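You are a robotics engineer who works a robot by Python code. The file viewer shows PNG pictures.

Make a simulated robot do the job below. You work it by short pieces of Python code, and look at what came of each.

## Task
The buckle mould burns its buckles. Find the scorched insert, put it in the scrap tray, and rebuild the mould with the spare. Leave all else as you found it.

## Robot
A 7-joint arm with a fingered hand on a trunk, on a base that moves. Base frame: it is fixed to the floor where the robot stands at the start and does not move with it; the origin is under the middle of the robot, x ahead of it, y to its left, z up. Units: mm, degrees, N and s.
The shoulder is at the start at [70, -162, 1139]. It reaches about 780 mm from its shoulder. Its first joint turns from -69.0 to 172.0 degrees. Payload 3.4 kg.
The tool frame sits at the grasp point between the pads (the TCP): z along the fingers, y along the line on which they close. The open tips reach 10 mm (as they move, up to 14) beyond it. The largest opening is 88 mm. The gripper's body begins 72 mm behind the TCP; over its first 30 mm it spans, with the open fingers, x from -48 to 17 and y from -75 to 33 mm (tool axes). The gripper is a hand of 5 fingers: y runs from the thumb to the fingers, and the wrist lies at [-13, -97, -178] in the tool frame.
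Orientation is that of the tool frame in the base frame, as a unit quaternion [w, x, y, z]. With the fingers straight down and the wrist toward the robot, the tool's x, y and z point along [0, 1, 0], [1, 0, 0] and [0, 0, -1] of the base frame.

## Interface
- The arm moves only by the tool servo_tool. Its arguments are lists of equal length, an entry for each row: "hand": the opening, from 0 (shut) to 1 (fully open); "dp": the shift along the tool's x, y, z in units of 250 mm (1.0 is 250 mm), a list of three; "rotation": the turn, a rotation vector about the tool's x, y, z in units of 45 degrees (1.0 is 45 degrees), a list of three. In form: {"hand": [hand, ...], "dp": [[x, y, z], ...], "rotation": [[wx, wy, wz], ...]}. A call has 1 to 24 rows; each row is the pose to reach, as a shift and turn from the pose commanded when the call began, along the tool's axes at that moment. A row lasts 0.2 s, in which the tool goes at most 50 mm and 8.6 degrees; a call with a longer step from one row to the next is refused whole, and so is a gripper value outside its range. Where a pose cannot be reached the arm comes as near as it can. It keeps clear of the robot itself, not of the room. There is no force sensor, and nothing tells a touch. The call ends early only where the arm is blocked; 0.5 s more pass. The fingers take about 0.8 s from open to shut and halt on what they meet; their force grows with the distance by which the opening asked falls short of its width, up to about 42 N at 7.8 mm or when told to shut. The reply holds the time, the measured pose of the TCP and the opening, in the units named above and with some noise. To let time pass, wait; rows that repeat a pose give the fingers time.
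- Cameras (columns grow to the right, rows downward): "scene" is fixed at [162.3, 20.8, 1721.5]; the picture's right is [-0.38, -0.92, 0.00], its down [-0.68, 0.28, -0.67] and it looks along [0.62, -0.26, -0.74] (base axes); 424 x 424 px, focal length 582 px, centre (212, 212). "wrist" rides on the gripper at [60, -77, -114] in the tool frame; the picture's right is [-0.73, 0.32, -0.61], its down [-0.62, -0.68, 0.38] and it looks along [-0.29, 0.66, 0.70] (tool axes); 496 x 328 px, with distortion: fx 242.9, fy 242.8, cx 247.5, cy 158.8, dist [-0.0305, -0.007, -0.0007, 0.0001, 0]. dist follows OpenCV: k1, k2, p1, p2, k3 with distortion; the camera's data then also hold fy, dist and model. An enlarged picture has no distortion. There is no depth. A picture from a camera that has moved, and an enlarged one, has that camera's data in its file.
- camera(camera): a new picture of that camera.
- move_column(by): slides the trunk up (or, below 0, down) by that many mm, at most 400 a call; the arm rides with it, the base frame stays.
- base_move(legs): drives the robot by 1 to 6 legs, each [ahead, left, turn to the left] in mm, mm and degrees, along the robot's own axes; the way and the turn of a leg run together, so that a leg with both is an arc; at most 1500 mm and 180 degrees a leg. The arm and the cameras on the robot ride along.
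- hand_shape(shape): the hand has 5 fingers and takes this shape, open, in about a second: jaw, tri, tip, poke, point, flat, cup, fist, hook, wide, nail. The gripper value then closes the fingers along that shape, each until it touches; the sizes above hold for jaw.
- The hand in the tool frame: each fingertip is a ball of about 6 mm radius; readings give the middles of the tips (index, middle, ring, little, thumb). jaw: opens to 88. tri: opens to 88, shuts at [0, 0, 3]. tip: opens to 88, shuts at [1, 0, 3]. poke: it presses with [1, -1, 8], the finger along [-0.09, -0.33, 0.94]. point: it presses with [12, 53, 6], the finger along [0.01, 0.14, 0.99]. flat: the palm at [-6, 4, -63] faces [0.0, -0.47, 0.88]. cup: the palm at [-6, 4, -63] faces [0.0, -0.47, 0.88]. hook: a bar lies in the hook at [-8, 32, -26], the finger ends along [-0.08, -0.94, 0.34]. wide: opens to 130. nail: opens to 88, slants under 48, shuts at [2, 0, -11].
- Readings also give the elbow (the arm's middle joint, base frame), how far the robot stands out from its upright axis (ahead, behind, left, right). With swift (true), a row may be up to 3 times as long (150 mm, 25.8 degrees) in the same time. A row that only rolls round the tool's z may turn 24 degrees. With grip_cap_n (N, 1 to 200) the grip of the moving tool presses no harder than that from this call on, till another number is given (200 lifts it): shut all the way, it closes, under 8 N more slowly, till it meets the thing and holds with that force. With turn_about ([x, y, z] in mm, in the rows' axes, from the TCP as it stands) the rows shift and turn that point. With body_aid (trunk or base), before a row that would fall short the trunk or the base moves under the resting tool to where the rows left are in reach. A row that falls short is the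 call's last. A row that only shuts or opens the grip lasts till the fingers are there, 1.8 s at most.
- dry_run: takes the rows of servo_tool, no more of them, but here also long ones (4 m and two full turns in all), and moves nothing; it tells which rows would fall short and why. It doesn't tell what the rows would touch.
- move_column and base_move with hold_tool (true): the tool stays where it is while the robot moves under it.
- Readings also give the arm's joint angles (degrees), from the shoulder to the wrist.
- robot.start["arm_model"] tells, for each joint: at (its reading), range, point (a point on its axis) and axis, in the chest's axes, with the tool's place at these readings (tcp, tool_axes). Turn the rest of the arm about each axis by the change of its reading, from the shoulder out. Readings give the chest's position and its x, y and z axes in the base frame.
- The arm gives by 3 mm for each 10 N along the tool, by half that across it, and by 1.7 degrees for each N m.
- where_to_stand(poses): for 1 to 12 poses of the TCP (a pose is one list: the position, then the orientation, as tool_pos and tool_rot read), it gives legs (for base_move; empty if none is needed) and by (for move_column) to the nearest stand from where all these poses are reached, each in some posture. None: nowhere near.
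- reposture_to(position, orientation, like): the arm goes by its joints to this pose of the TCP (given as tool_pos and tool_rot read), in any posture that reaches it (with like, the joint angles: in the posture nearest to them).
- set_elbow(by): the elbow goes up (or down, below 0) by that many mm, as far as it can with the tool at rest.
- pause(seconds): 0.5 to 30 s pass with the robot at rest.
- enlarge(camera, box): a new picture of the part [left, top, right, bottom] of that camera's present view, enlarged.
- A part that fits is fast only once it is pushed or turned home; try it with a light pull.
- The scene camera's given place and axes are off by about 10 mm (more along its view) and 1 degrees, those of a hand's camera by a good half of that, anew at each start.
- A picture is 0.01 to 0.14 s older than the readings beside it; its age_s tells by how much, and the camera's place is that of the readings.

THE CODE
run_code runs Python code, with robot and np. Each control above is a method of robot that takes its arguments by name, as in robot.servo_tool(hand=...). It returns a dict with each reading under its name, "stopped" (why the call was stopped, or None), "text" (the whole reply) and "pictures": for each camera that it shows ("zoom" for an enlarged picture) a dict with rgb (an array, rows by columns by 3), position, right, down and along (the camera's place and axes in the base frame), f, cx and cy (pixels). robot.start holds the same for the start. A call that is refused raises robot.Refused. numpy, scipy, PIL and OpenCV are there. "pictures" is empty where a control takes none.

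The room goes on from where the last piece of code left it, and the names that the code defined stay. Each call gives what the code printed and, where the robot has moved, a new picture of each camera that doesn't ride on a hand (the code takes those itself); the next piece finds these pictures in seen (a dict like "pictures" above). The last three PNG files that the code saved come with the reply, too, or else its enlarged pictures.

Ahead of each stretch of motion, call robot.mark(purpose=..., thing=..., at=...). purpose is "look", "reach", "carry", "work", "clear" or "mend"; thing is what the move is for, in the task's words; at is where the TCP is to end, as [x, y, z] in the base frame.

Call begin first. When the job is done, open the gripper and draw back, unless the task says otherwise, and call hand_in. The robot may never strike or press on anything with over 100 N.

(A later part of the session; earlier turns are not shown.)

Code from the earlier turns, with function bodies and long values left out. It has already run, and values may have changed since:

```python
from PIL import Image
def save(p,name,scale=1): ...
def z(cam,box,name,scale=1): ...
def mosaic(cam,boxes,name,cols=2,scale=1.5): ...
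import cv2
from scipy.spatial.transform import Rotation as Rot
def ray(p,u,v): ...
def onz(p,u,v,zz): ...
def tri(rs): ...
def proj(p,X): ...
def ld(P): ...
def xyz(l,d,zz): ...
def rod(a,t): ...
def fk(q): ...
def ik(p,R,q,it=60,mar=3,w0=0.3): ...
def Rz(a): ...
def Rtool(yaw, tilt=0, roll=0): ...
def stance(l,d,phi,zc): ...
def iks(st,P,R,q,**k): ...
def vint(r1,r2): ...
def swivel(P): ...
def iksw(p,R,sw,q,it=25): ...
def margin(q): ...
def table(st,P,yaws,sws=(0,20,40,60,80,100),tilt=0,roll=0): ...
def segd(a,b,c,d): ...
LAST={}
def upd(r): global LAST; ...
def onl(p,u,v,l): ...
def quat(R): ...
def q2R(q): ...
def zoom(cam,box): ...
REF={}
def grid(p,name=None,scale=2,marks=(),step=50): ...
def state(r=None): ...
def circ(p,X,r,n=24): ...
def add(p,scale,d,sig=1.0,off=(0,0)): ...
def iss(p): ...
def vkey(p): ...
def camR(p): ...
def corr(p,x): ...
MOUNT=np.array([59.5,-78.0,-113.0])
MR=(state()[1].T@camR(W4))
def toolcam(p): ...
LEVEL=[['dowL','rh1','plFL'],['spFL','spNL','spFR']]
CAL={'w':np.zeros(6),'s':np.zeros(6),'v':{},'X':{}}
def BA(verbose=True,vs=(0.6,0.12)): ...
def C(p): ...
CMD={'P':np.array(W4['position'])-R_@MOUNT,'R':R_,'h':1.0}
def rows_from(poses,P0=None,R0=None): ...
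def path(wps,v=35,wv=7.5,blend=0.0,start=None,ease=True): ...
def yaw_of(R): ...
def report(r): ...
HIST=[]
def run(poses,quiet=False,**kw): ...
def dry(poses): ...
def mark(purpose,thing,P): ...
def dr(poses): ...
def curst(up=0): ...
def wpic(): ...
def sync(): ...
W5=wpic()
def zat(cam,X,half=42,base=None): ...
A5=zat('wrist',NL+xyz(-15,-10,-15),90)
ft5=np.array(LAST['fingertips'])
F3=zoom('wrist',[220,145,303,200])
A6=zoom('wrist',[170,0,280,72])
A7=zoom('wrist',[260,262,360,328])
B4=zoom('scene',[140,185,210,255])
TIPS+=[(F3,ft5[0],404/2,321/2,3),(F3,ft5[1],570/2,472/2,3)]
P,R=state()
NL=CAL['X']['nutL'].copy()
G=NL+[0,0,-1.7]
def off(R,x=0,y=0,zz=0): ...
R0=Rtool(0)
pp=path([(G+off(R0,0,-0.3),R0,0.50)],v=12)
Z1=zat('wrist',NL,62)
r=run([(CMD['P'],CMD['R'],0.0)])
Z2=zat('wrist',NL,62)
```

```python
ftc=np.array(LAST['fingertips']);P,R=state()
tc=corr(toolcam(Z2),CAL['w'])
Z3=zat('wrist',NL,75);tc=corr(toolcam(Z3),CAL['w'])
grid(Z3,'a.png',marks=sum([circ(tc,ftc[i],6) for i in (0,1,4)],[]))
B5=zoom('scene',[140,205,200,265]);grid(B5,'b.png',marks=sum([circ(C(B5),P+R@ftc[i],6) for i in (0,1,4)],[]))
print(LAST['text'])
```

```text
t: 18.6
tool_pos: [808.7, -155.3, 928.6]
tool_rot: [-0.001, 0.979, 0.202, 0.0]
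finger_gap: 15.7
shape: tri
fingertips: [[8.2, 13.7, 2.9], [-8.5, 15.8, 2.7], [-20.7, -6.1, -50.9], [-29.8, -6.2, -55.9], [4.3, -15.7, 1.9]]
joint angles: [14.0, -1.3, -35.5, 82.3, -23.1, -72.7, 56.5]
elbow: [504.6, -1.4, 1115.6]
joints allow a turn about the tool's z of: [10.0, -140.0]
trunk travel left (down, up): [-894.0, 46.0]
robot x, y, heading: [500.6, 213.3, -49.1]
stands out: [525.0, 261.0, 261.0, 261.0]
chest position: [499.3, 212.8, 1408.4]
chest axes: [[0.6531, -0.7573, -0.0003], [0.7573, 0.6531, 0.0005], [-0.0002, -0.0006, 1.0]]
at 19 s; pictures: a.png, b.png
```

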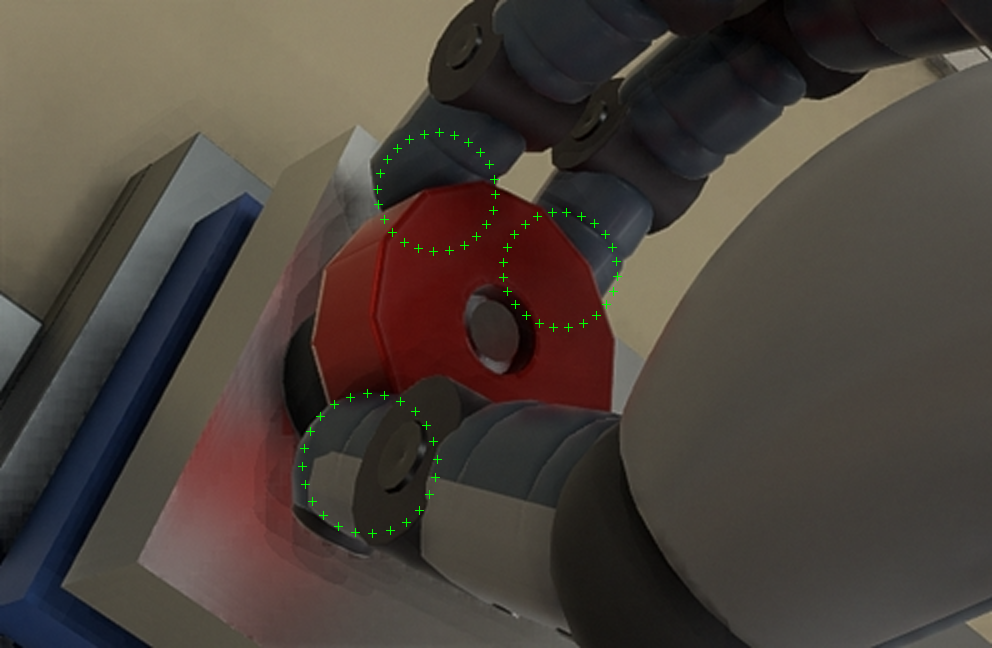

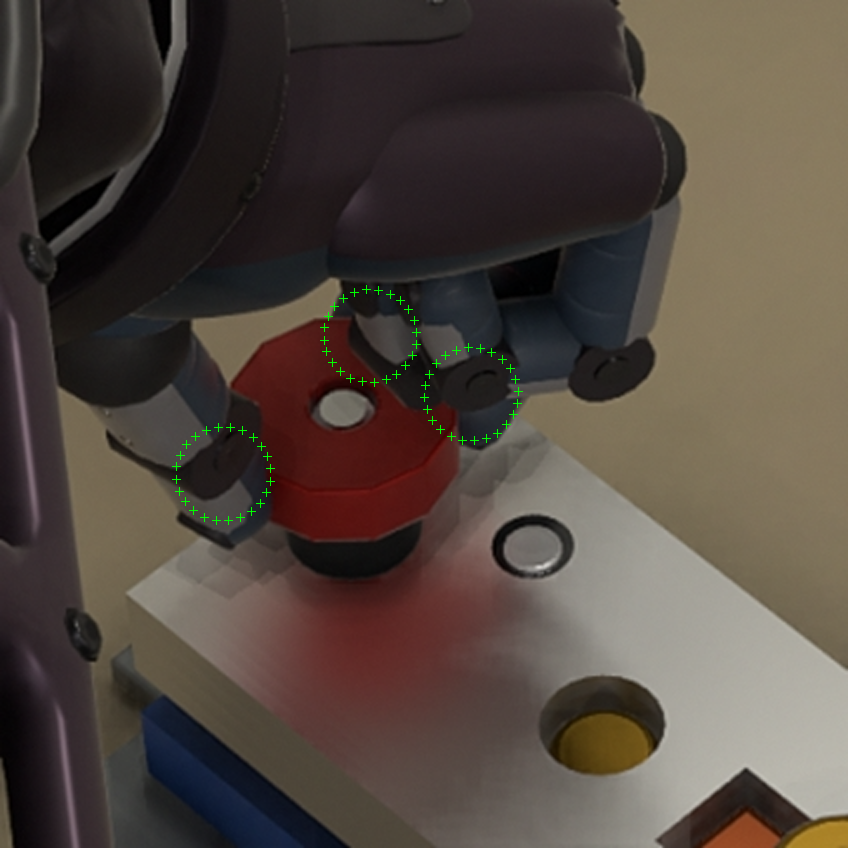

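```python
add(Z1,2,{'nutL':(516,330)},sig=1.5);add(Z1,2,{'plFL':(77,613)},sig=3)
add(Z2,2,{'nutL':(502,332),'plFL':(63,610)},sig=2)
BA(False);NL=CAL['X']['nutL'].copy();print(ld(NL),CAL['v'])
def stroke(ctr,y0,y1,z0,z1,h,step=13):
    n=int(np.ceil(abs(y1-y0)/step))+1;s=np.linspace(0,1,n+1)[1:];tt=np.linspace(0,n,n*50+1);vel=np.minimum(1,np.minimum(tt,n-tt));S=np.r_[0,np.cumsum(vel[1:]+vel[:-1])];S/=S[-1]
    return [(np.array([ctr[0],ctr[1],z0+(z1-z0)*S[i*50]]),Rtool(y0+(y1-y0)*S[i*50]),h) for i in range(1,n+1)]
pp=stroke(CMD['P'],0,130,CMD['P'][2],CMD['P'][2]+0.5,0.0)
print(dr(pp))
```

```text
w [-2.99 -3.24 -4.19  0.65  0.19  0.36] [0.54 0.61 1.33 0.18 0.16 0.2 ] 
s [ -8.94  -4.45 -21.16  -0.45   0.65   0.38] [4.11 4.13 4.38 0.21 0.24 0.22] cost 21.915123972852037 47
[678.75 463.79 931.88] {(np.float64(264.6), np.float64(153.0), np.float64(1178.6)): array([ 0.13,  0.07,  0.09, -0.06,  0.04,  0.03]), (np.float64(737.9), np.float64(-78.3), np.float64(1100.3)): array([ 0.4 ,  0.35, -0.08,  0.03,  0.01, -0.04]), (np.float64(824.6), np.float64(-60.4), np.float64(1066.3)): array([-0.1 ,  0.15, -0.08, -0.03,  0.02,  0.05]), (np.float64(830.6), np.float64(-61.7), np.float64(1042.0)): array([-0.67, -0.1 , -0.06,  0.01, -0.07,  0.01]), (np.float64(831.1), np.float64(-60.5), np.float64(1040.9)): array([ 0.15, -0.03, -0.11,  0.  ,  0.01, -0.03])}
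every row is in reach
at 19 s; pictures: scene
```

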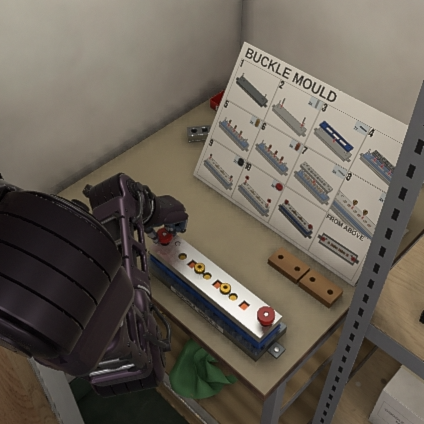

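```python
mark('work','left nut',CMD['P'])
pp=stroke(NL,0,130,CMD['P'][2],CMD['P'][2]+0.8,0.0)
r=run(pp);print(r['fingertips'])
Z4=zoom('wrist',[185,160,309,242]);grid(Z4,'a.png',marks=[proj(C(Z4),NL)])
B5=zoom('scene',[140,205,200,265]);grid(B5,'b.png')
W6=wpic();grid(W6,'c.png')
```

```text
NOTE ["joints allow a turn about the tool's z of: [140.0, -10.0]"]
t 21.2 tcp [677.9  462.68 929.9 ] err [-0.85 -1.11 -0.18] rot err [0.18 0.14 0.  ] yaw 130.0 gap 15.2 q [ 48.  10. -62.  43.  88. -71. -97.] elbow [ 451.  352. 1211.] chest z 1407.5
[[8.0, 13.9, 2.5], [-6.7, 15.7, 3.6], [-21.4, -3.9, -55.0], [-30.2, -4.6, -58.8], [2.1, -16.2, 2.3]]
at 21 s; pictures: scene, a.png, b.png, c.png
```

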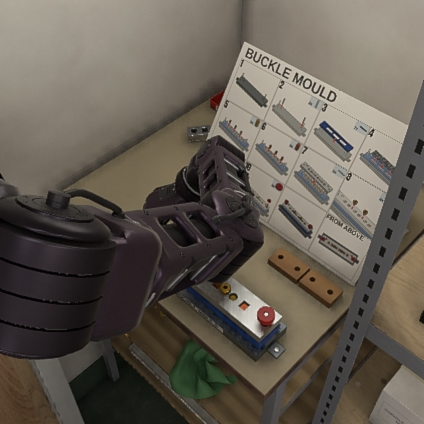

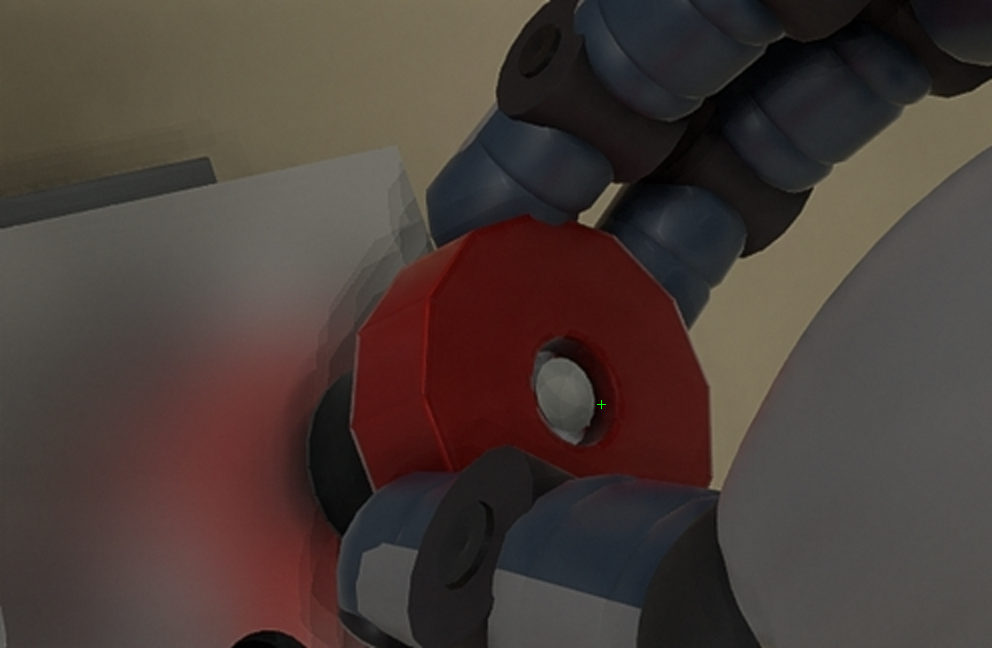

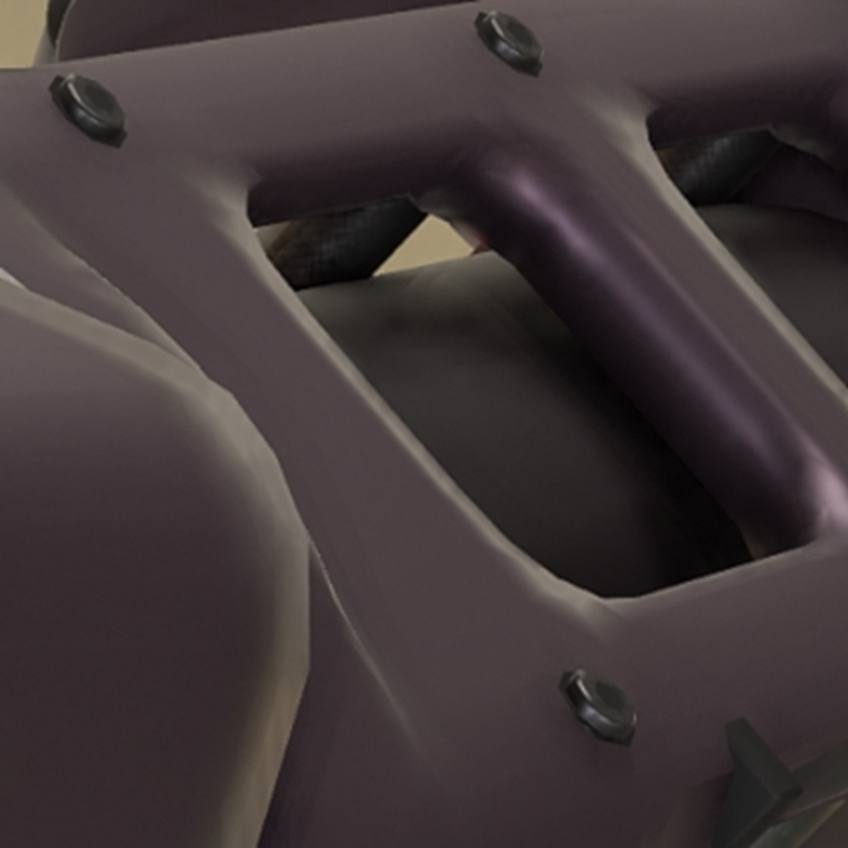

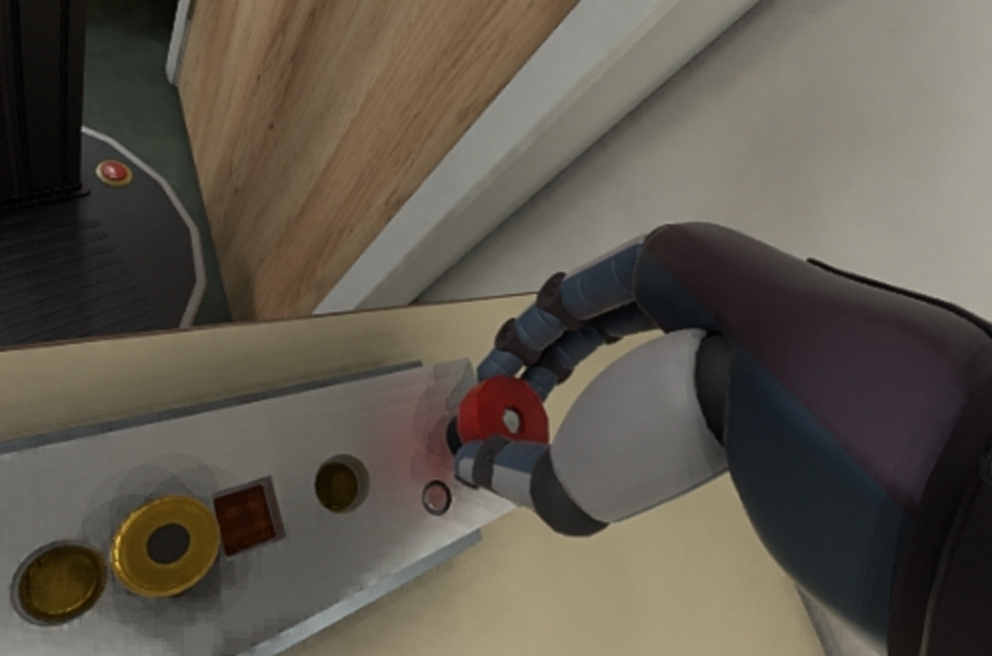

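```python
A8=zoom('wrist',[0,170,250,328]);grid(A8,'a.png',marks=[proj(C(A8),CAL['X'][n]) for n in CAL['X']])
A9=zoom('wrist',[130,170,270,262]);grid(A9,'b.png',marks=[proj(C(A9),CAL['X'][n]) for n in CAL['X']])
```

```text
at 21 s; pictures: a.png, b.png
```

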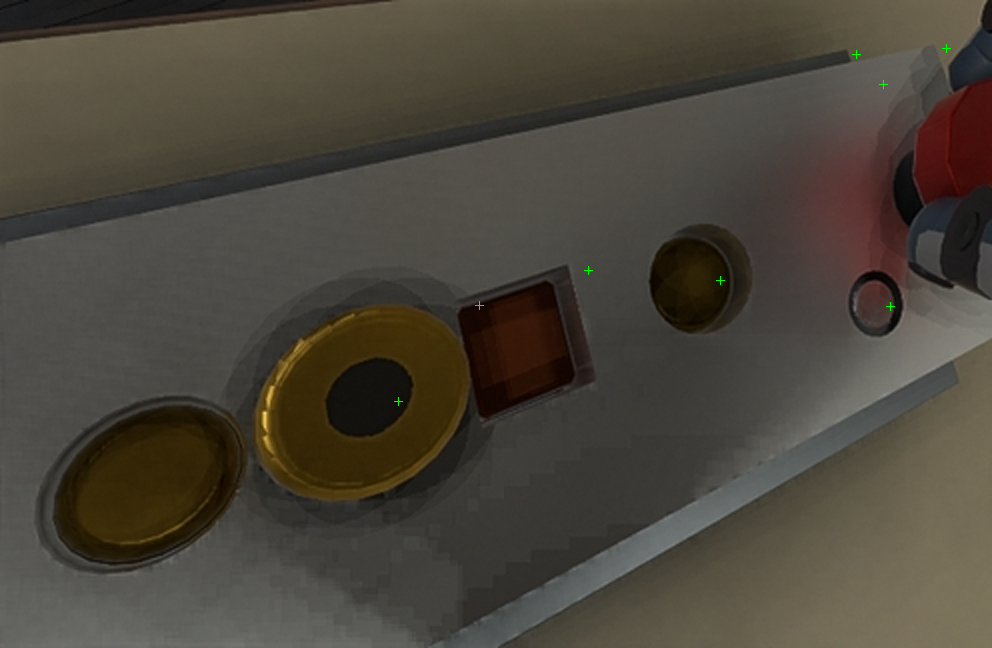

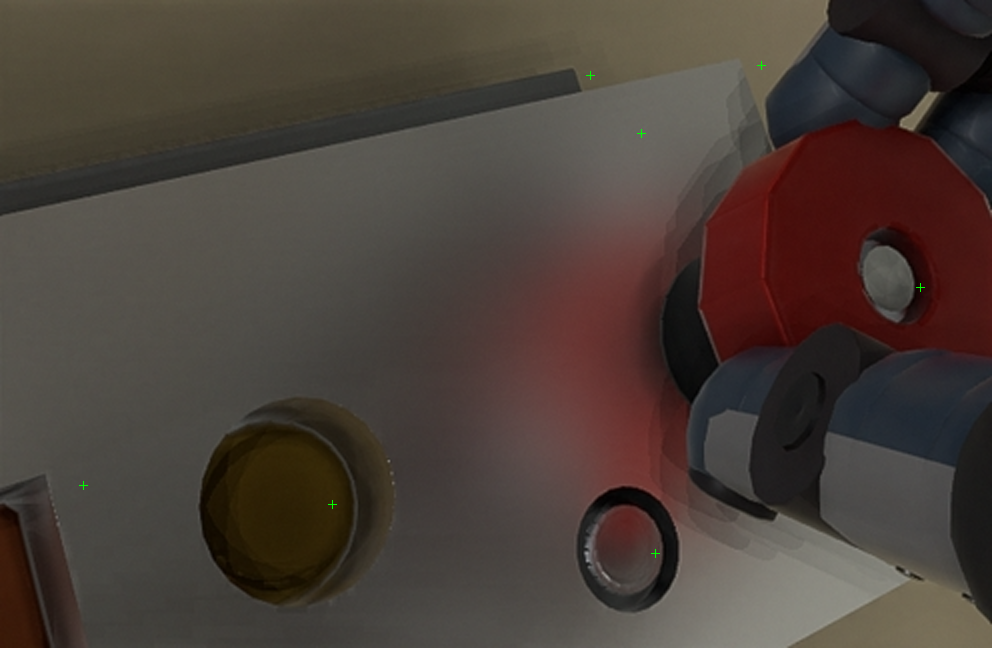

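```python
add(A9,2,{'plFL':(738,59),'baFL':(574,69),'rh1':(298,501),'dowL':(627.5,549),'s1FL':(46,474)},sig=1.2)
add(A8,2,{'bu1':(370.5,397)})
add(Z4,2,{'nutL':(572,392)},sig=2)
import time;t0=time.time();BA();print(time.time()-t0);print(CAL['v'].values())
```

```text
w [-2.54 -2.8  -4.2   0.71  0.08  0.33] [0.53 0.57 0.88 0.17 0.16 0.19] 
s [ -7.72  -3.66 -22.67  -0.44   0.61   0.34] [3.93 3.56 4.25 0.18 0.22 0.21] cost 27.724650975988204 54
baFL [697.01 424.13 868.59] [0.5 0.5 1. ]
blFL [691.16 435.52 882.34] [0.8 0.6 1.5]
bu1 [588.18 462.53 915.96] [0.6 0.6 0.8]
dowL [658.9  477.23 906.75] [0.5 0.5 0.8]
nutL [678.1  463.59 931.62] [0.4 0.5 0.7]
p1 [ 794.07  796.68 1087.22] [1.9 1.8 1.2]
p9 [795.65 665.99 859.6 ] [1.6 1.6 1.7]
plFL [691.08 435.74 906.77] [0.5 0.5 0.8]
rh1 [631.5  463.01 906.73] [0.5 0.5 0.8]
s1FL [613.86 454.86 906.76] [0.5 0.5 0.8]
s1FR [599.92 454.73 906.78] [0.6 0.6 0.8]
s2BL [551.58 470.16 906.76] [0.7 0.7 0.8]
s2FL [551.72 454.09 906.75] [0.7 0.7 0.8]
shTL [ 802.99  812.11 1113.53] [2.  1.9 1.3]
spFL [913.78 753.02 869.74] [2.8 2.2 2.1]
spFR [879.35 796.5  869.74] [2.8 2.4 2.1]
spNL [888.56 733.86 869.74] [2.6 2.1 2.1]
tc [976.   394.35 847.39] [1.6 1.3 1.7]
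big [] tips [ 2.07  0.09 -0.24 -1.55  0.85 -0.35 -0.68  1.03 -2.81 -3.15]
4.510599374771118
dict_values([array([ 0.17,  0.15,  0.02, -0.09,  0.09,  0.07]), array([ 1.22,  0.55,  0.35, -0.02,  0.05, -0.04]), array([ 0.31,  0.61, -0.4 , -0.01,  0.01, -0.03]), array([-0.09,  0.37, -0.05, -0.07,  0.02,  0.05]), array([-0.65,  0.11, -0.1 , -0.02, -0.06,  0.01]), array([ 0.17,  0.17, -0.16, -0.02,  0.01, -0.03])])
at 21 s; pictures: none, as the robot has not moved
```

```python
NL=CAL['X']['nutL'].copy()
def show_n(ims,name,cols=2,scale=1):
    ims=[grid(i,scale=scale) if isinstance(i,dict) else i for i in ims]
    while len(ims)%cols: ims.append(np.zeros_like(ims[0]))
    Image.fromarray(np.vstack([np.hstack(ims[i:i+cols]) for i in range(0,len(ims),cols)])).save(name)
NB=[215,178,298,233]
def cycle(ctr,ya,yb,z0,z1,cap=15,ho=0.47):
    # let go at yb, roll back to ya, grip, turn to yb
    P=CMD['P'].copy();yc=yaw_of(CMD['R'])
    run([(P,CMD['R'],ho)]+stroke(ctr,yc,ya,P[2],z0,ho,step=19)+[(np.array([ctr[0],ctr[1],z0]),Rtool(ya),0.0)],quiet=True,grip_cap_n=cap)
    return run(stroke(ctr,ya,yb,z0,z1,0.0,step=17))
_run=run
def run(poses,quiet=False,**kw):
    for i in range(0,len(poses),24):
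        ch=poses[i:i+24];r=upd(robot.servo_tool(**rows_from(ch),**kw))
        CMD.update(P=ch[-1][0],R=ch[-1][1],h=ch[-1][2]);HIST.append((dict(CMD),{k:v for k,v in r.items() if k!='pictures'}))
        extra=[l for l in r['text'].split('\n') if l.split(':')[0] not in ('t','tool_pos','tool_rot','finger_gap','shape','fingertips','joint angles','elbow','trunk travel left (down, up)','robot x, y, heading','stands out','chest position','chest axes',"joints allow a turn about the tool's z of")]
        if extra: print('NOTE',extra)
        if r.get('stopped') or np.linalg.norm(state(r)[0]-CMD['P'])>12 or np.degrees(Rot.from_matrix(state(r)[1]@CMD['R'].T).magnitude())>5:
            report(r);raise RuntimeError('fell short / stopped')
    if not quiet: report(r)
    return r
ims=[zoom('wrist',NB)]
zc=930.0
for k in range(2):
    r=cycle(NL,-4,134,zc,zc+0.6);zc+=0.45;print(r['fingertips'])
    ims.append(zoom('wrist',NB))
show_n(ims,'a.png',scale=1.5)
```

```text
t 28.6 tcp [677.95 464.34 931.  ] err [-0.16  0.75  0.4 ] rot err [-0.25 -0.04 -0.13] yaw 133.9 gap 20.3 q [  50.    9.  -66.   40.   91.  -72. -101.] elbow [ 457.  358. 1217.] chest z 1408.8
[[7.9, 16.5, 3.0], [-6.6, 17.3, 3.7], [-20.6, -3.2, -54.8], [-30.5, -4.3, -59.9], [-1.3, -16.9, 1.6]]
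t 35.4 tcp [682.12 466.03 930.5 ] err [ 4.01  2.44 -0.55] rot err [-0.36  0.31  0.  ] yaw 134.0 gap 21.1 q [  51.    9.  -68.   40.   94.  -71. -101.] elbow [ 461.  361. 1223.] chest z 1407.8
[[7.1, 17.1, 2.8], [-8.1, 13.5, 2.6], [-21.1, -3.5, -54.5], [-31.2, -5.4, -59.3], [0.2, -17.1, 2.1]]
at 35 s; pictures: scene, a.png
```

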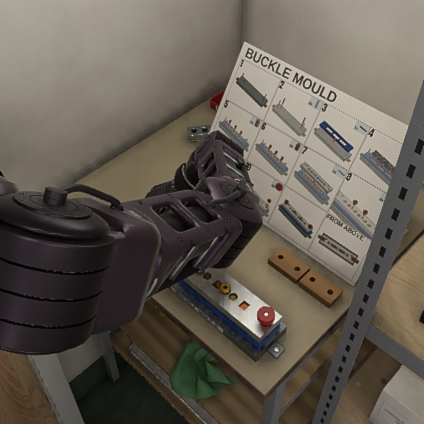

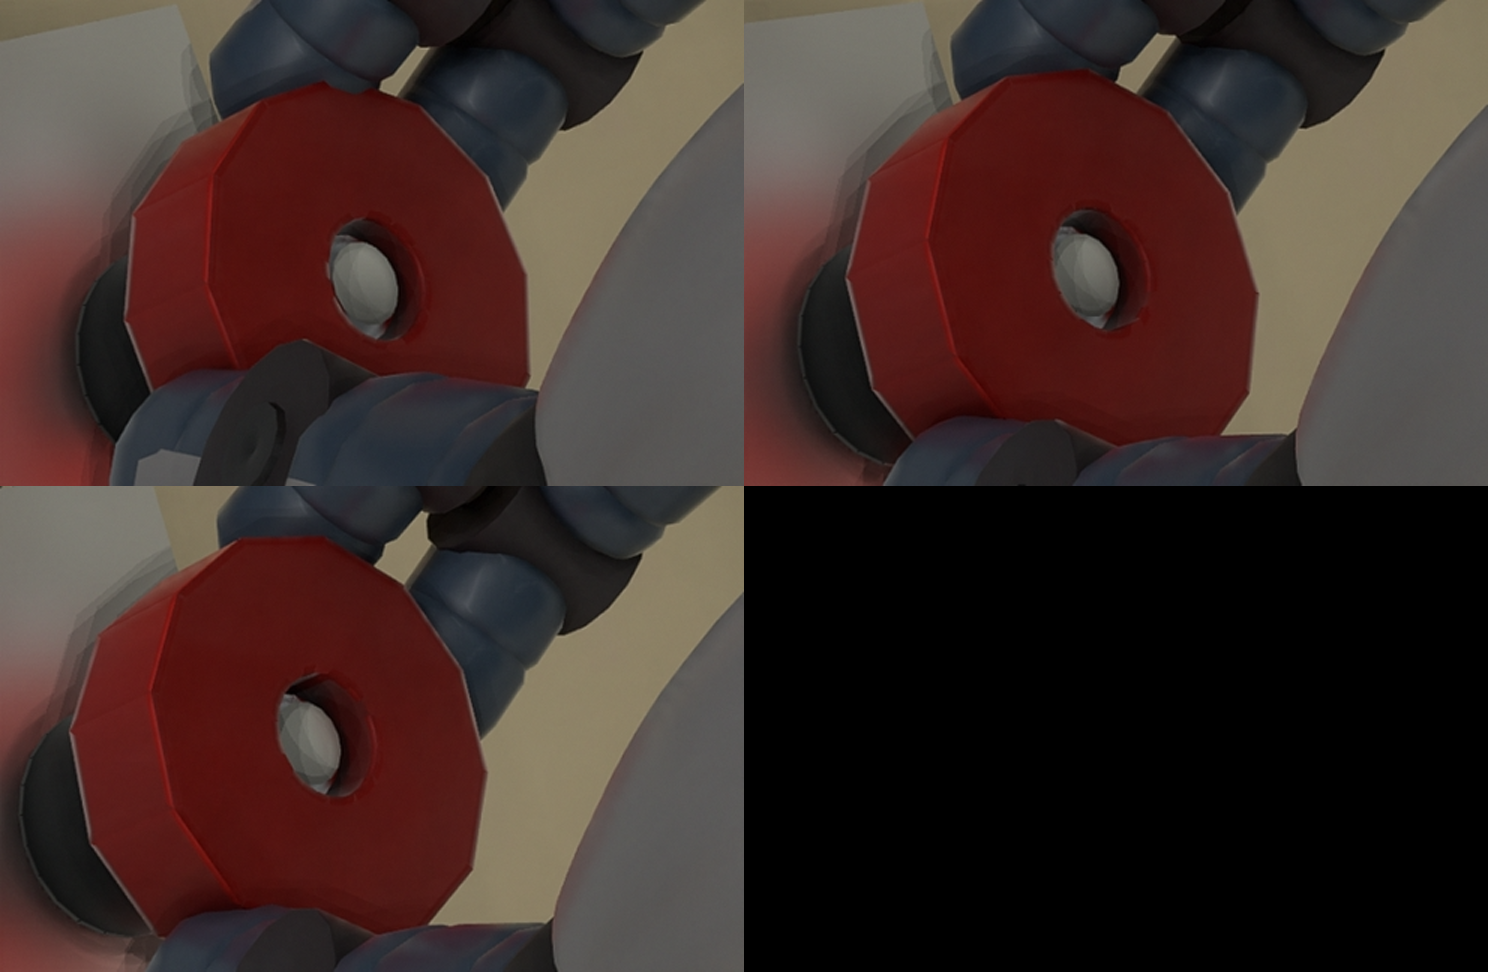

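```python
for c_,r in HIST: print(r['t'],ld(np.array(r['tool_pos'])-c_['P']),round(yaw_of(c_['R'])),ld(r['chest position']),r['finger_gap'])
p=wpic();print(ld(p['position']-CMD['R']@MOUNT-CMD['P']))
show_n([ims[-1],zoom('wrist',NB)],'a.png',scale=1.5)
```

```text
15.5 [ 0.93 -0.63  0.68] 5 [ 542.22    3.21 1408.2 ] 46.0
16.8 [ 0.59 -0.4   0.12] 0 [ 542.48    3.1  1408.4 ] 43.1
18.6 [ 1.35 -0.4  -0.68] 0 [ 542.75    3.   1408.4 ] 15.7
21.2 [-0.85 -1.11 -0.18] 130 [ 540.37    4.47 1407.5 ] 15.2
26.2 [ 0.89 -0.66 -0.1 ] -4 [ 542.53    3.99 1407.5 ] 20.3
28.6 [-0.16  0.75  0.4 ] 134 [ 542.8     5.64 1408.8 ] 20.3
33.0 [-2.16  0.86  0.25] -4 [ 541.17    4.38 1409.7 ] 23.2
35.4 [ 4.01  2.44 -0.55] 134 [ 545.53    6.38 1407.8 ] 21.1
[ 1.09  0.91 -1.35]
at 35 s; pictures: a.png
```

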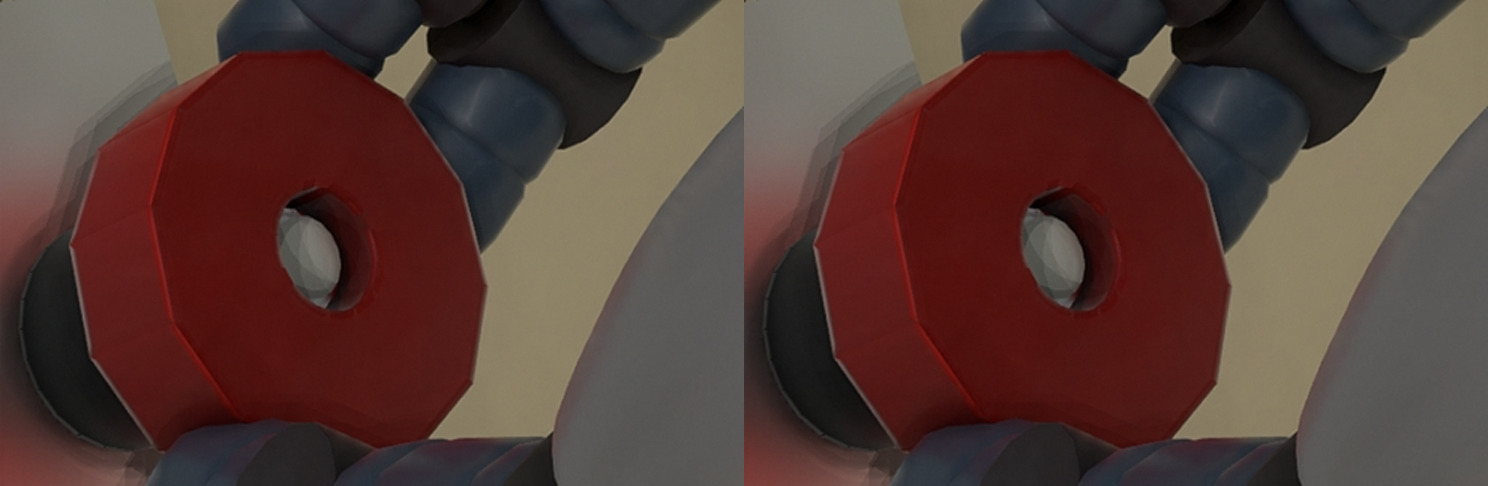

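```python
for p,rr in ((W5,HIST[0][1]),(Z1,HIST[1][1]),(Z2,HIST[2][1]),(A8,HIST[3][1])):
    P,R=state(rr)
    print('tool-derived minus given',ld(P+R@MOUNT-p['position']),'BA corr',ld(camR(p)@CAL['v'][vkey(p)][:3]),'rot',Rot.from_matrix(R@MR@camR(p).T).as_rotvec(degrees=True))
for p,i in zip(ims,(3,5,7)):
    P,R=state(HIST[i][1]);print(ld(P+R@MOUNT-p['position']),ld(p['position']-R@MOUNT),p['age_s'],proj(C(p),NL)*1.5)
p=zoom('wrist',NB);print(ld(p['position']-R@MOUNT),p['age_s'],proj(C(p),NL)*1.5)
```

```text
tool-derived minus given [ 0.69 -0.91 -0.3 ] BA corr [-0.18 -0.3  -0.16] rot [-0.03 -0.03 -0.12]
tool-derived minus given [ 1.58 -0.71  0.4 ] BA corr [ 0.43 -0.35 -0.36] rot [-0.06 -0.17  0.  ]
tool-derived minus given [1.36 0.42 0.88] BA corr [-0.18 -0.16  0.15] rot [ 0.01 -0.07 -0.04]
tool-derived minus given [2.93 1.21 1.25] BA corr [1.05 0.85 0.29] rot [ 0.07  0.06 -0.17]
[2.93 1.21 1.25] [674.97 461.47 928.65] 0.018 [373.05 282.62]
[1.1  1.85 1.61] [676.84 462.48 929.39] 0.017 [358.42 289.07]
[2.31 0.84 0.34] [679.8  465.19 930.16] 0.018 [310.18 259.94]
[679.8  465.19 930.16] 0.018 [310.18 259.94]
at 35 s; pictures: 147_zoom.png
```

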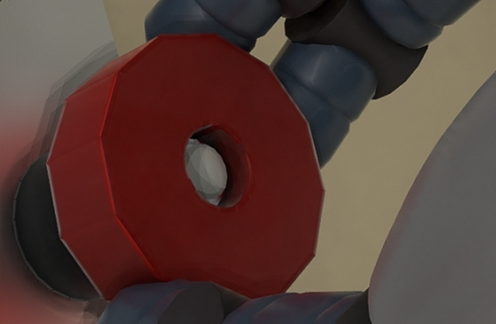

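```python
def tcp_cam(p=None):
    p=p or wpic();R=camR(p)@MR.T;return np.array(p['position'])-R@MOUNT,R
for c_,r in HIST: print(r['t'],r['robot x, y, heading'],ld(r['chest position']),np.array(r['chest axes'][2])*1400)
for k in range(3):
    r=upd(robot.pause(seconds=0.5));print(r['t'],ld(r['chest position']),np.array(r['chest axes'][2])*1400,ld(np.array(r['tool_pos'])-CMD['P']),ld(tcp_cam()[0]-CMD['P']))
```

```text
15.5 [500.6, 213.3, -49.1] [ 542.22    3.21 1408.2 ] [  -0.56   -1.26 1400.  ]
16.8 [500.6, 213.3, -49.1] [ 542.48    3.1  1408.4 ] [  -0.42   -0.98 1400.  ]
18.6 [500.6, 213.3, -49.1] [ 542.75    3.   1408.4 ] [  -0.28   -0.84 1400.  ]
21.2 [500.5, 213.3, -49.1] [ 540.37    4.47 1407.5 ] [  -1.12   -1.26 1400.  ]
26.2 [500.6, 213.3, -49.1] [ 542.53    3.99 1407.5 ] [   0.14   -0.98 1400.  ]
28.6 [500.6, 213.3, -49.1] [ 542.8     5.64 1408.8 ] [   1.26   -1.12 1400.  ]
33.0 [500.6, 213.3, -49.1] [ 541.17    4.38 1409.7 ] [  -0.56   -1.26 1400.  ]
35.4 [500.6, 213.3, -49.1] [ 545.53    6.38 1407.8 ] [   2.66   -1.82 1400.  ]
35.9 [ 545.21    6.13 1407.8 ] [   2.24   -1.82 1400.  ] [ 3.93  2.62 -0.55] [ 1.48  1.03 -0.97]
36.4 [ 545.21    6.13 1407.8 ] [   2.24   -1.82 1400.  ] [ 3.93  2.62 -0.55] [ 1.49  1.15 -1.01]
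36.9 [ 545.21    6.13 1407.8 ] [   2.24   -1.82 1400.  ] [ 3.93  2.62 -0.55] [ 1.49  1.13 -1.01]
at 37 s; pictures: scene
```

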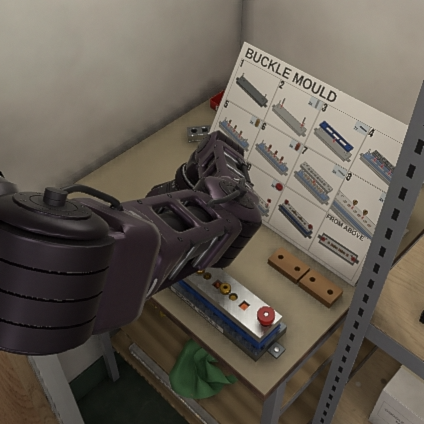

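```python
CH0=xyz(542.6,4.2,0)
def choff():
    d=np.array(LAST['chest position'])-CH0;d[2]=0;return d
def stroke2(P0,P1,y0,y1,h,peak=19):
    n=max(2,int(np.ceil(1.571*abs(y1-y0)/peak)));S=(1-np.cos(np.pi*np.arange(1,n+1)/n))/2
    return [(P0+(P1-P0)*s,Rtool(y0+(y1-y0)*s),h) for s in S]
def at(ctr,zz): return np.array([ctr[0],ctr[1],zz])
def cycle(ctr,ya,yb,z0,z1,cap=15,ho=0.47,look=None,peak=18):
    P=CMD['P'].copy();yc=yaw_of(CMD['R']);Pa=at(ctr,z0)-0.5*choff()
    run([(P,CMD['R'],ho)]+stroke2(P,Pa,yc,ya,ho,peak=peak+2)+[(Pa,Rtool(ya),0.0)],quiet=True,grip_cap_n=cap)
    if look: look()
    return run(stroke2(Pa,at(ctr,z1)-0.5*choff(),ya,yb,0.0,peak=peak))
SB=[145,218,185,258];sims=[];ims=[]
zc=931.2
for k in range(2):
    r=cycle(NL,-4,134,zc,zc+2.2,look=lambda:sims.append(zoom('scene',SB)));zc+=0.55;print(ld(r['chest position']),ld(tcp_cam()[0]-at(NL,CMD['P'][2])))
    ims.append(zoom('wrist',NB))
show_n(ims,'a.png',scale=1.5)
show_n([grid(s,scale=1.5,marks=[proj(C(s),NL+[0,0,k]) for k in (0,2,4,6)]) for s in sims],'b.png')
```

```text
t 45.8 tcp [682.83 465.9  932.1 ] err [ 4.39  3.28 -1.3 ] rot err [-0.49  0.5  -0.13] yaw 133.9 gap 20.1 q [  51.   10.  -71.   42.   96.  -70. -100.] elbow [ 454.  363. 1223.] chest z 1409.1
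[ 543.58    6.62 1409.1 ] [ 1.53  1.21 -1.05]
t 54.3 tcp [679.73 465.   933.2 ] err [ 1.12  1.65 -0.75] rot err [-0.1   0.35  0.  ] yaw 134.0 gap 21.3 q [  52.   10.  -74.   41.   98.  -69. -101.] elbow [ 456.  363. 1224.] chest z 1406.9
[ 543.33    7.94 1406.9 ] [ 1.16  1.12 -1.4 ]
at 54 s; pictures: scene, a.png, b.png
```

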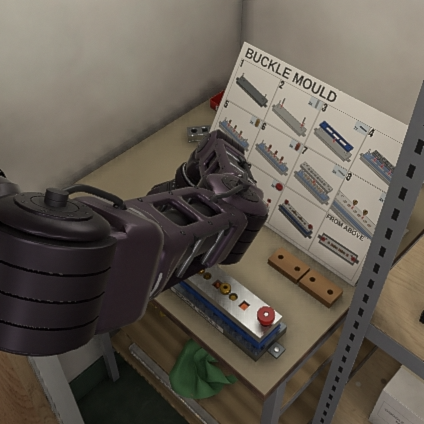

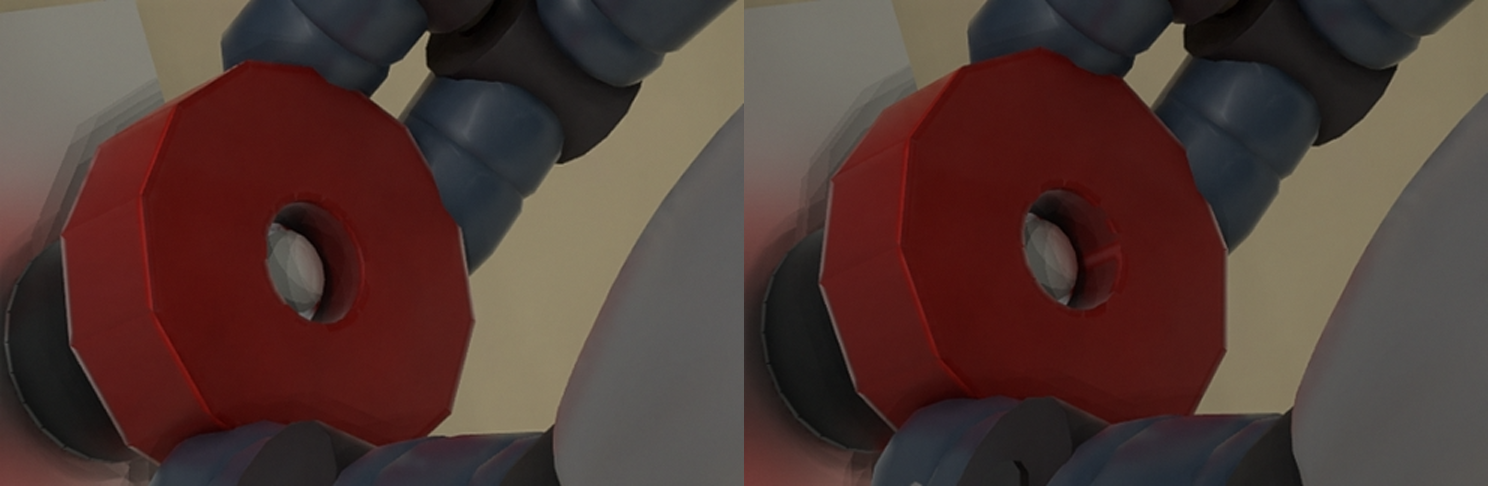

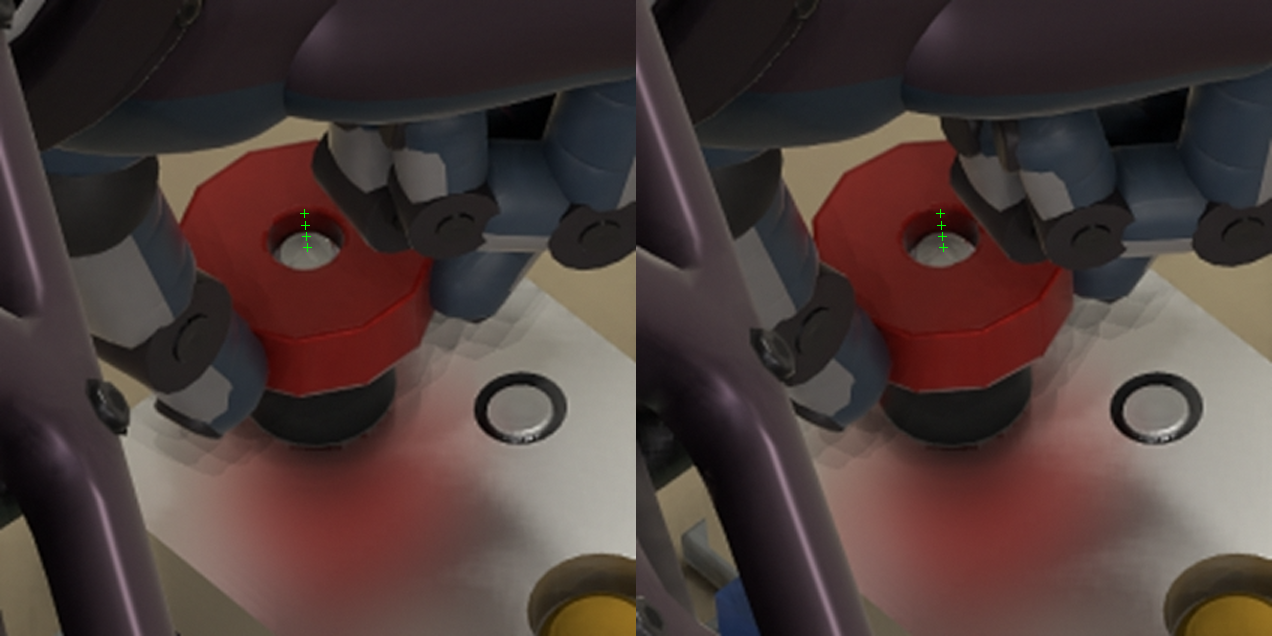

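```python
P0=CMD['P'].copy()
r=run([(P0+[0,0,1.5],CMD['R'],0),(P0+[0,0,3],CMD['R'],0)]);print(r['fingertips'],ld(tcp_cam()[0]))
show_n([ims[-1],zoom('wrist',NB)],'a.png',scale=1.5)
```

```text
t 54.8 tcp [679.59 464.83 934.8 ] err [ 0.98  1.47 -2.15] rot err [-0.04  0.25  0.  ] yaw 134.0 gap 21.1 q [  52.   11.  -74.   42.   98.  -69. -100.] elbow [ 453.  364. 1224.] chest z 1408.1
[[6.9, 17.9, 2.7], [-7.7, 16.4, 2.9], [-21.7, -4.3, -55.2], [-30.0, -3.4, -59.0], [-0.2, -15.4, 1.4]] [678.33 464.9  933.41]
at 55 s; pictures: scene, a.png
```

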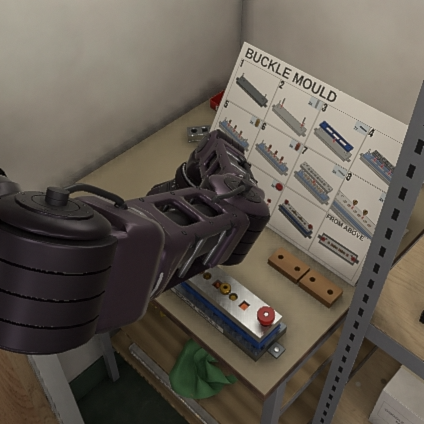

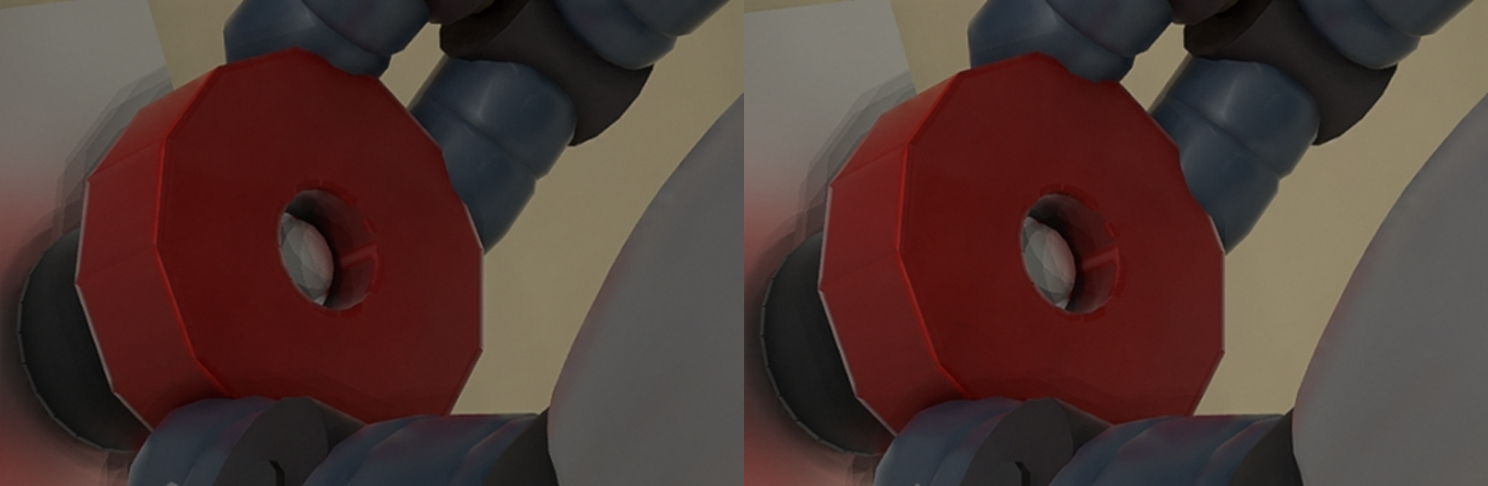

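```python
def redmask(p):
    a=p['rgb'].astype(float);m=(a[...,0]>1.9*a[...,1]+5)&(a[...,0]>1.9*a[...,2]+5)
    m=cv2.morphologyEx(m.astype('uint8'),cv2.MORPH_OPEN,np.ones((3,3)));n,lab,s,_=cv2.connectedComponentsWithStats(m)
    return lab==1+np.argmax(s[1:,4])
def nut_h(p,ctr):
    m=redmask(p);xs=np.where(m.sum(0)>8)[0];xr=xs.max();q=C(p)
    def ext(zt): return max(proj(q,at(ctr,zt)+14.6*np.array([np.cos(t),np.sin(t),0]))[0] for t in np.linspace(0,6.283,48))
    zs=np.array([925,935,945,955]);return float(np.interp(xr,[ext(t) for t in zs],zs))
print([round(nut_h(i,NL),1) for i in ims])
turned=682;ims=[];hs=[]
for k in range(4):
    zc=929.6+turned/360*1.2
    r=cycle(NL,-4,134,zc,zc+3.5,peak=20);turned+=138
    ims.append(zoom('wrist',NB));h=nut_h(ims[-1],NL);hs.append(h);print(turned,round(h,1),'expected',round(931.6+turned/360*1.2,1))
    if h>931.6+turned/360*1.2+2.2: break
show_n(ims,'a.png',scale=1.2)
```

```text
[933.3, 934.2]
t 62.5 tcp [679.27 465.56 934.6 ] err [ 1.01  2.53 -0.77] rot err [-0.29  0.22 -0.36] yaw 133.6 gap 20.7 q [  52.   11.  -75.   42.   99.  -69. -100.] elbow [ 456.  365. 1226.] chest z 1408.6
820 933.5 expected 934.3
t 69.9 tcp [681.16 465.73 934.3 ] err [ 2.7   2.66 -1.53] rot err [-0.23  0.54 -0.36] yaw 133.6 gap 19.4 q [  52.   11.  -72.   42.   97.  -69. -100.] elbow [ 455.  362. 1226.] chest z 1408.7
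958 933.6 expected 934.8
t 77.5 tcp [681.41 464.64 934.3 ] err [ 2.83  0.97 -1.99] rot err [-0.28 -0.2  -0.13] yaw 133.9 gap 20.5 q [  52.   10.  -73.   42.   97.  -70. -100.] elbow [ 455.  367. 1228.] chest z 1408.6
1096 935.7 expected 935.3
t 85.2 tcp [679.29 465.02 936.2 ] err [ 0.5   1.81 -0.55] rot err [-0.04  0.25 -0.36] yaw 133.6 gap 20.1 q [ 52.  11. -72.  43.  97. -69. -99.] elbow [ 450.  367. 1224.] chest z 1407.1
1234 935.6 expected 935.7
at 85 s; pictures: scene, a.png
```

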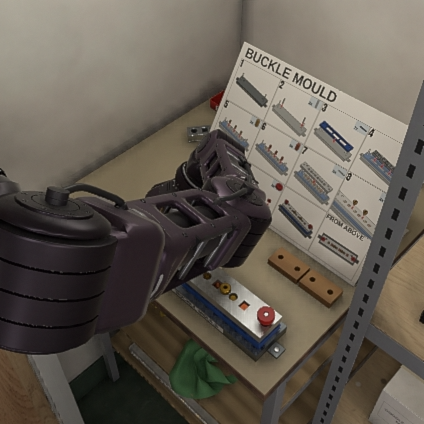

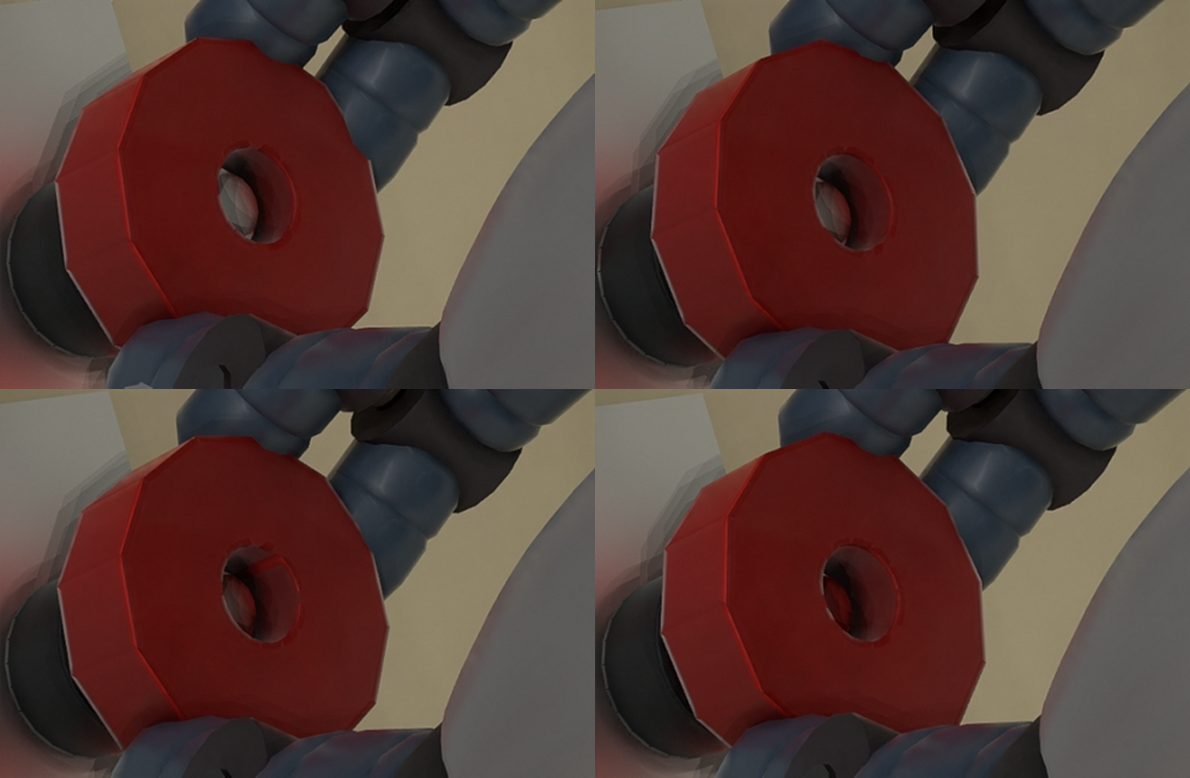

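```python
def cycle(ctr,ya,yb,z0,z1,cap=15,ho=0.47,look=None,peak=20,oa=np.zeros(3),ob=np.zeros(3),quiet=True):
    P=CMD['P'].copy();yc=yaw_of(CMD['R']);Pa=at(ctr,z0)-0.5*choff()+oa
    run([(P,CMD['R'],ho)]+stroke2(P,Pa,yc,ya,ho,peak=peak+2)+[(Pa,Rtool(ya),0.0)],quiet=True,grip_cap_n=cap)
    if look: look()
    return run(stroke2(Pa,at(ctr,z1)-0.5*choff()+ob,ya,yb,0.0,peak=peak),quiet=quiet)
ims=[]
for k in range(6):
    zc=929.6+turned/360*1.2
    r=cycle(NL,-4,134,zc,zc+4.0,ob=xyz(-1,-0.7,0));turned+=138
    ims.append(zoom('wrist',NB));h=nut_h(ims[-1],NL);print(r['t'],turned,round(h,1),'expected',round(931.6+turned/360*1.2,1),ld(tcp_cam()[0]),r['finger_gap'])
    if h>931.6+turned/360*1.2+1.9: break
show_n(ims,'a.png',scale=1,cols=3 if len(ims)>2 else 2)
```

```text
92.6 1372 936.2 expected 936.2 [677.64 463.31 935.8 ] 20.6
100.3 1510 938.3 expected 936.6 [677.19 464.79 937.79] 20.1
107.9 1648 940.3 expected 937.1 [679.01 463.57 938.4 ] 20.1
at 108 s; pictures: scene, a.png
```

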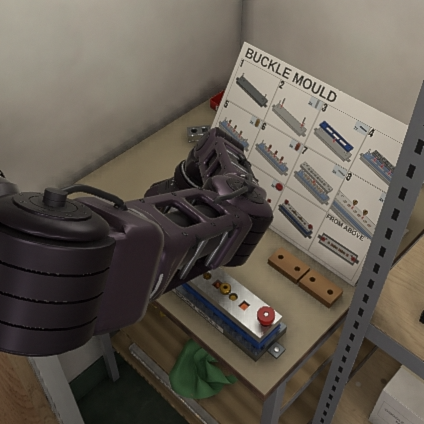

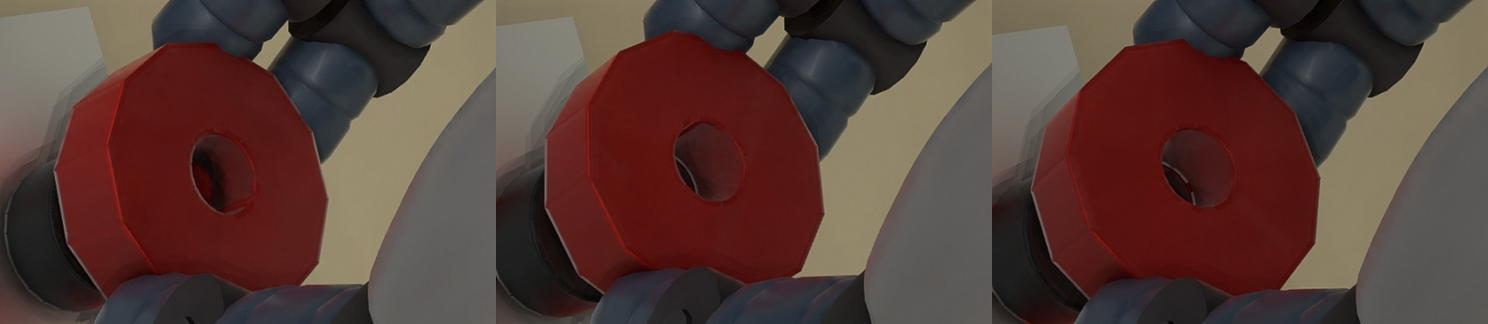

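```python
P0=CMD['P'].copy()
mark('carry','left nut',P0+[0,0,18])
r=run(path([(P0+[0,0,18],CMD['R'],0)],v=7));print(r['fingertips'])
Z=zoom('wrist',[170,170,310,262]);grid(Z,'a.png')
```

```text
t 109.1 tcp [675.41 462.15 956.1 ] err [-2.16 -0.22 -0.53] rot err [-0.03 -0.16  0.23] yaw 134.2 gap 20.9 q [ 53.  14. -74.  50.  97. -70. -94.] elbow [ 437.  372. 1232.] chest z 1408.8
[[6.9, 16.8, 3.9], [-6.8, 15.1, 2.8], [-20.8, -4.3, -54.6], [-30.6, -4.6, -58.9], [1.0, -18.2, 1.1]]
at 109 s; pictures: scene, a.png
```

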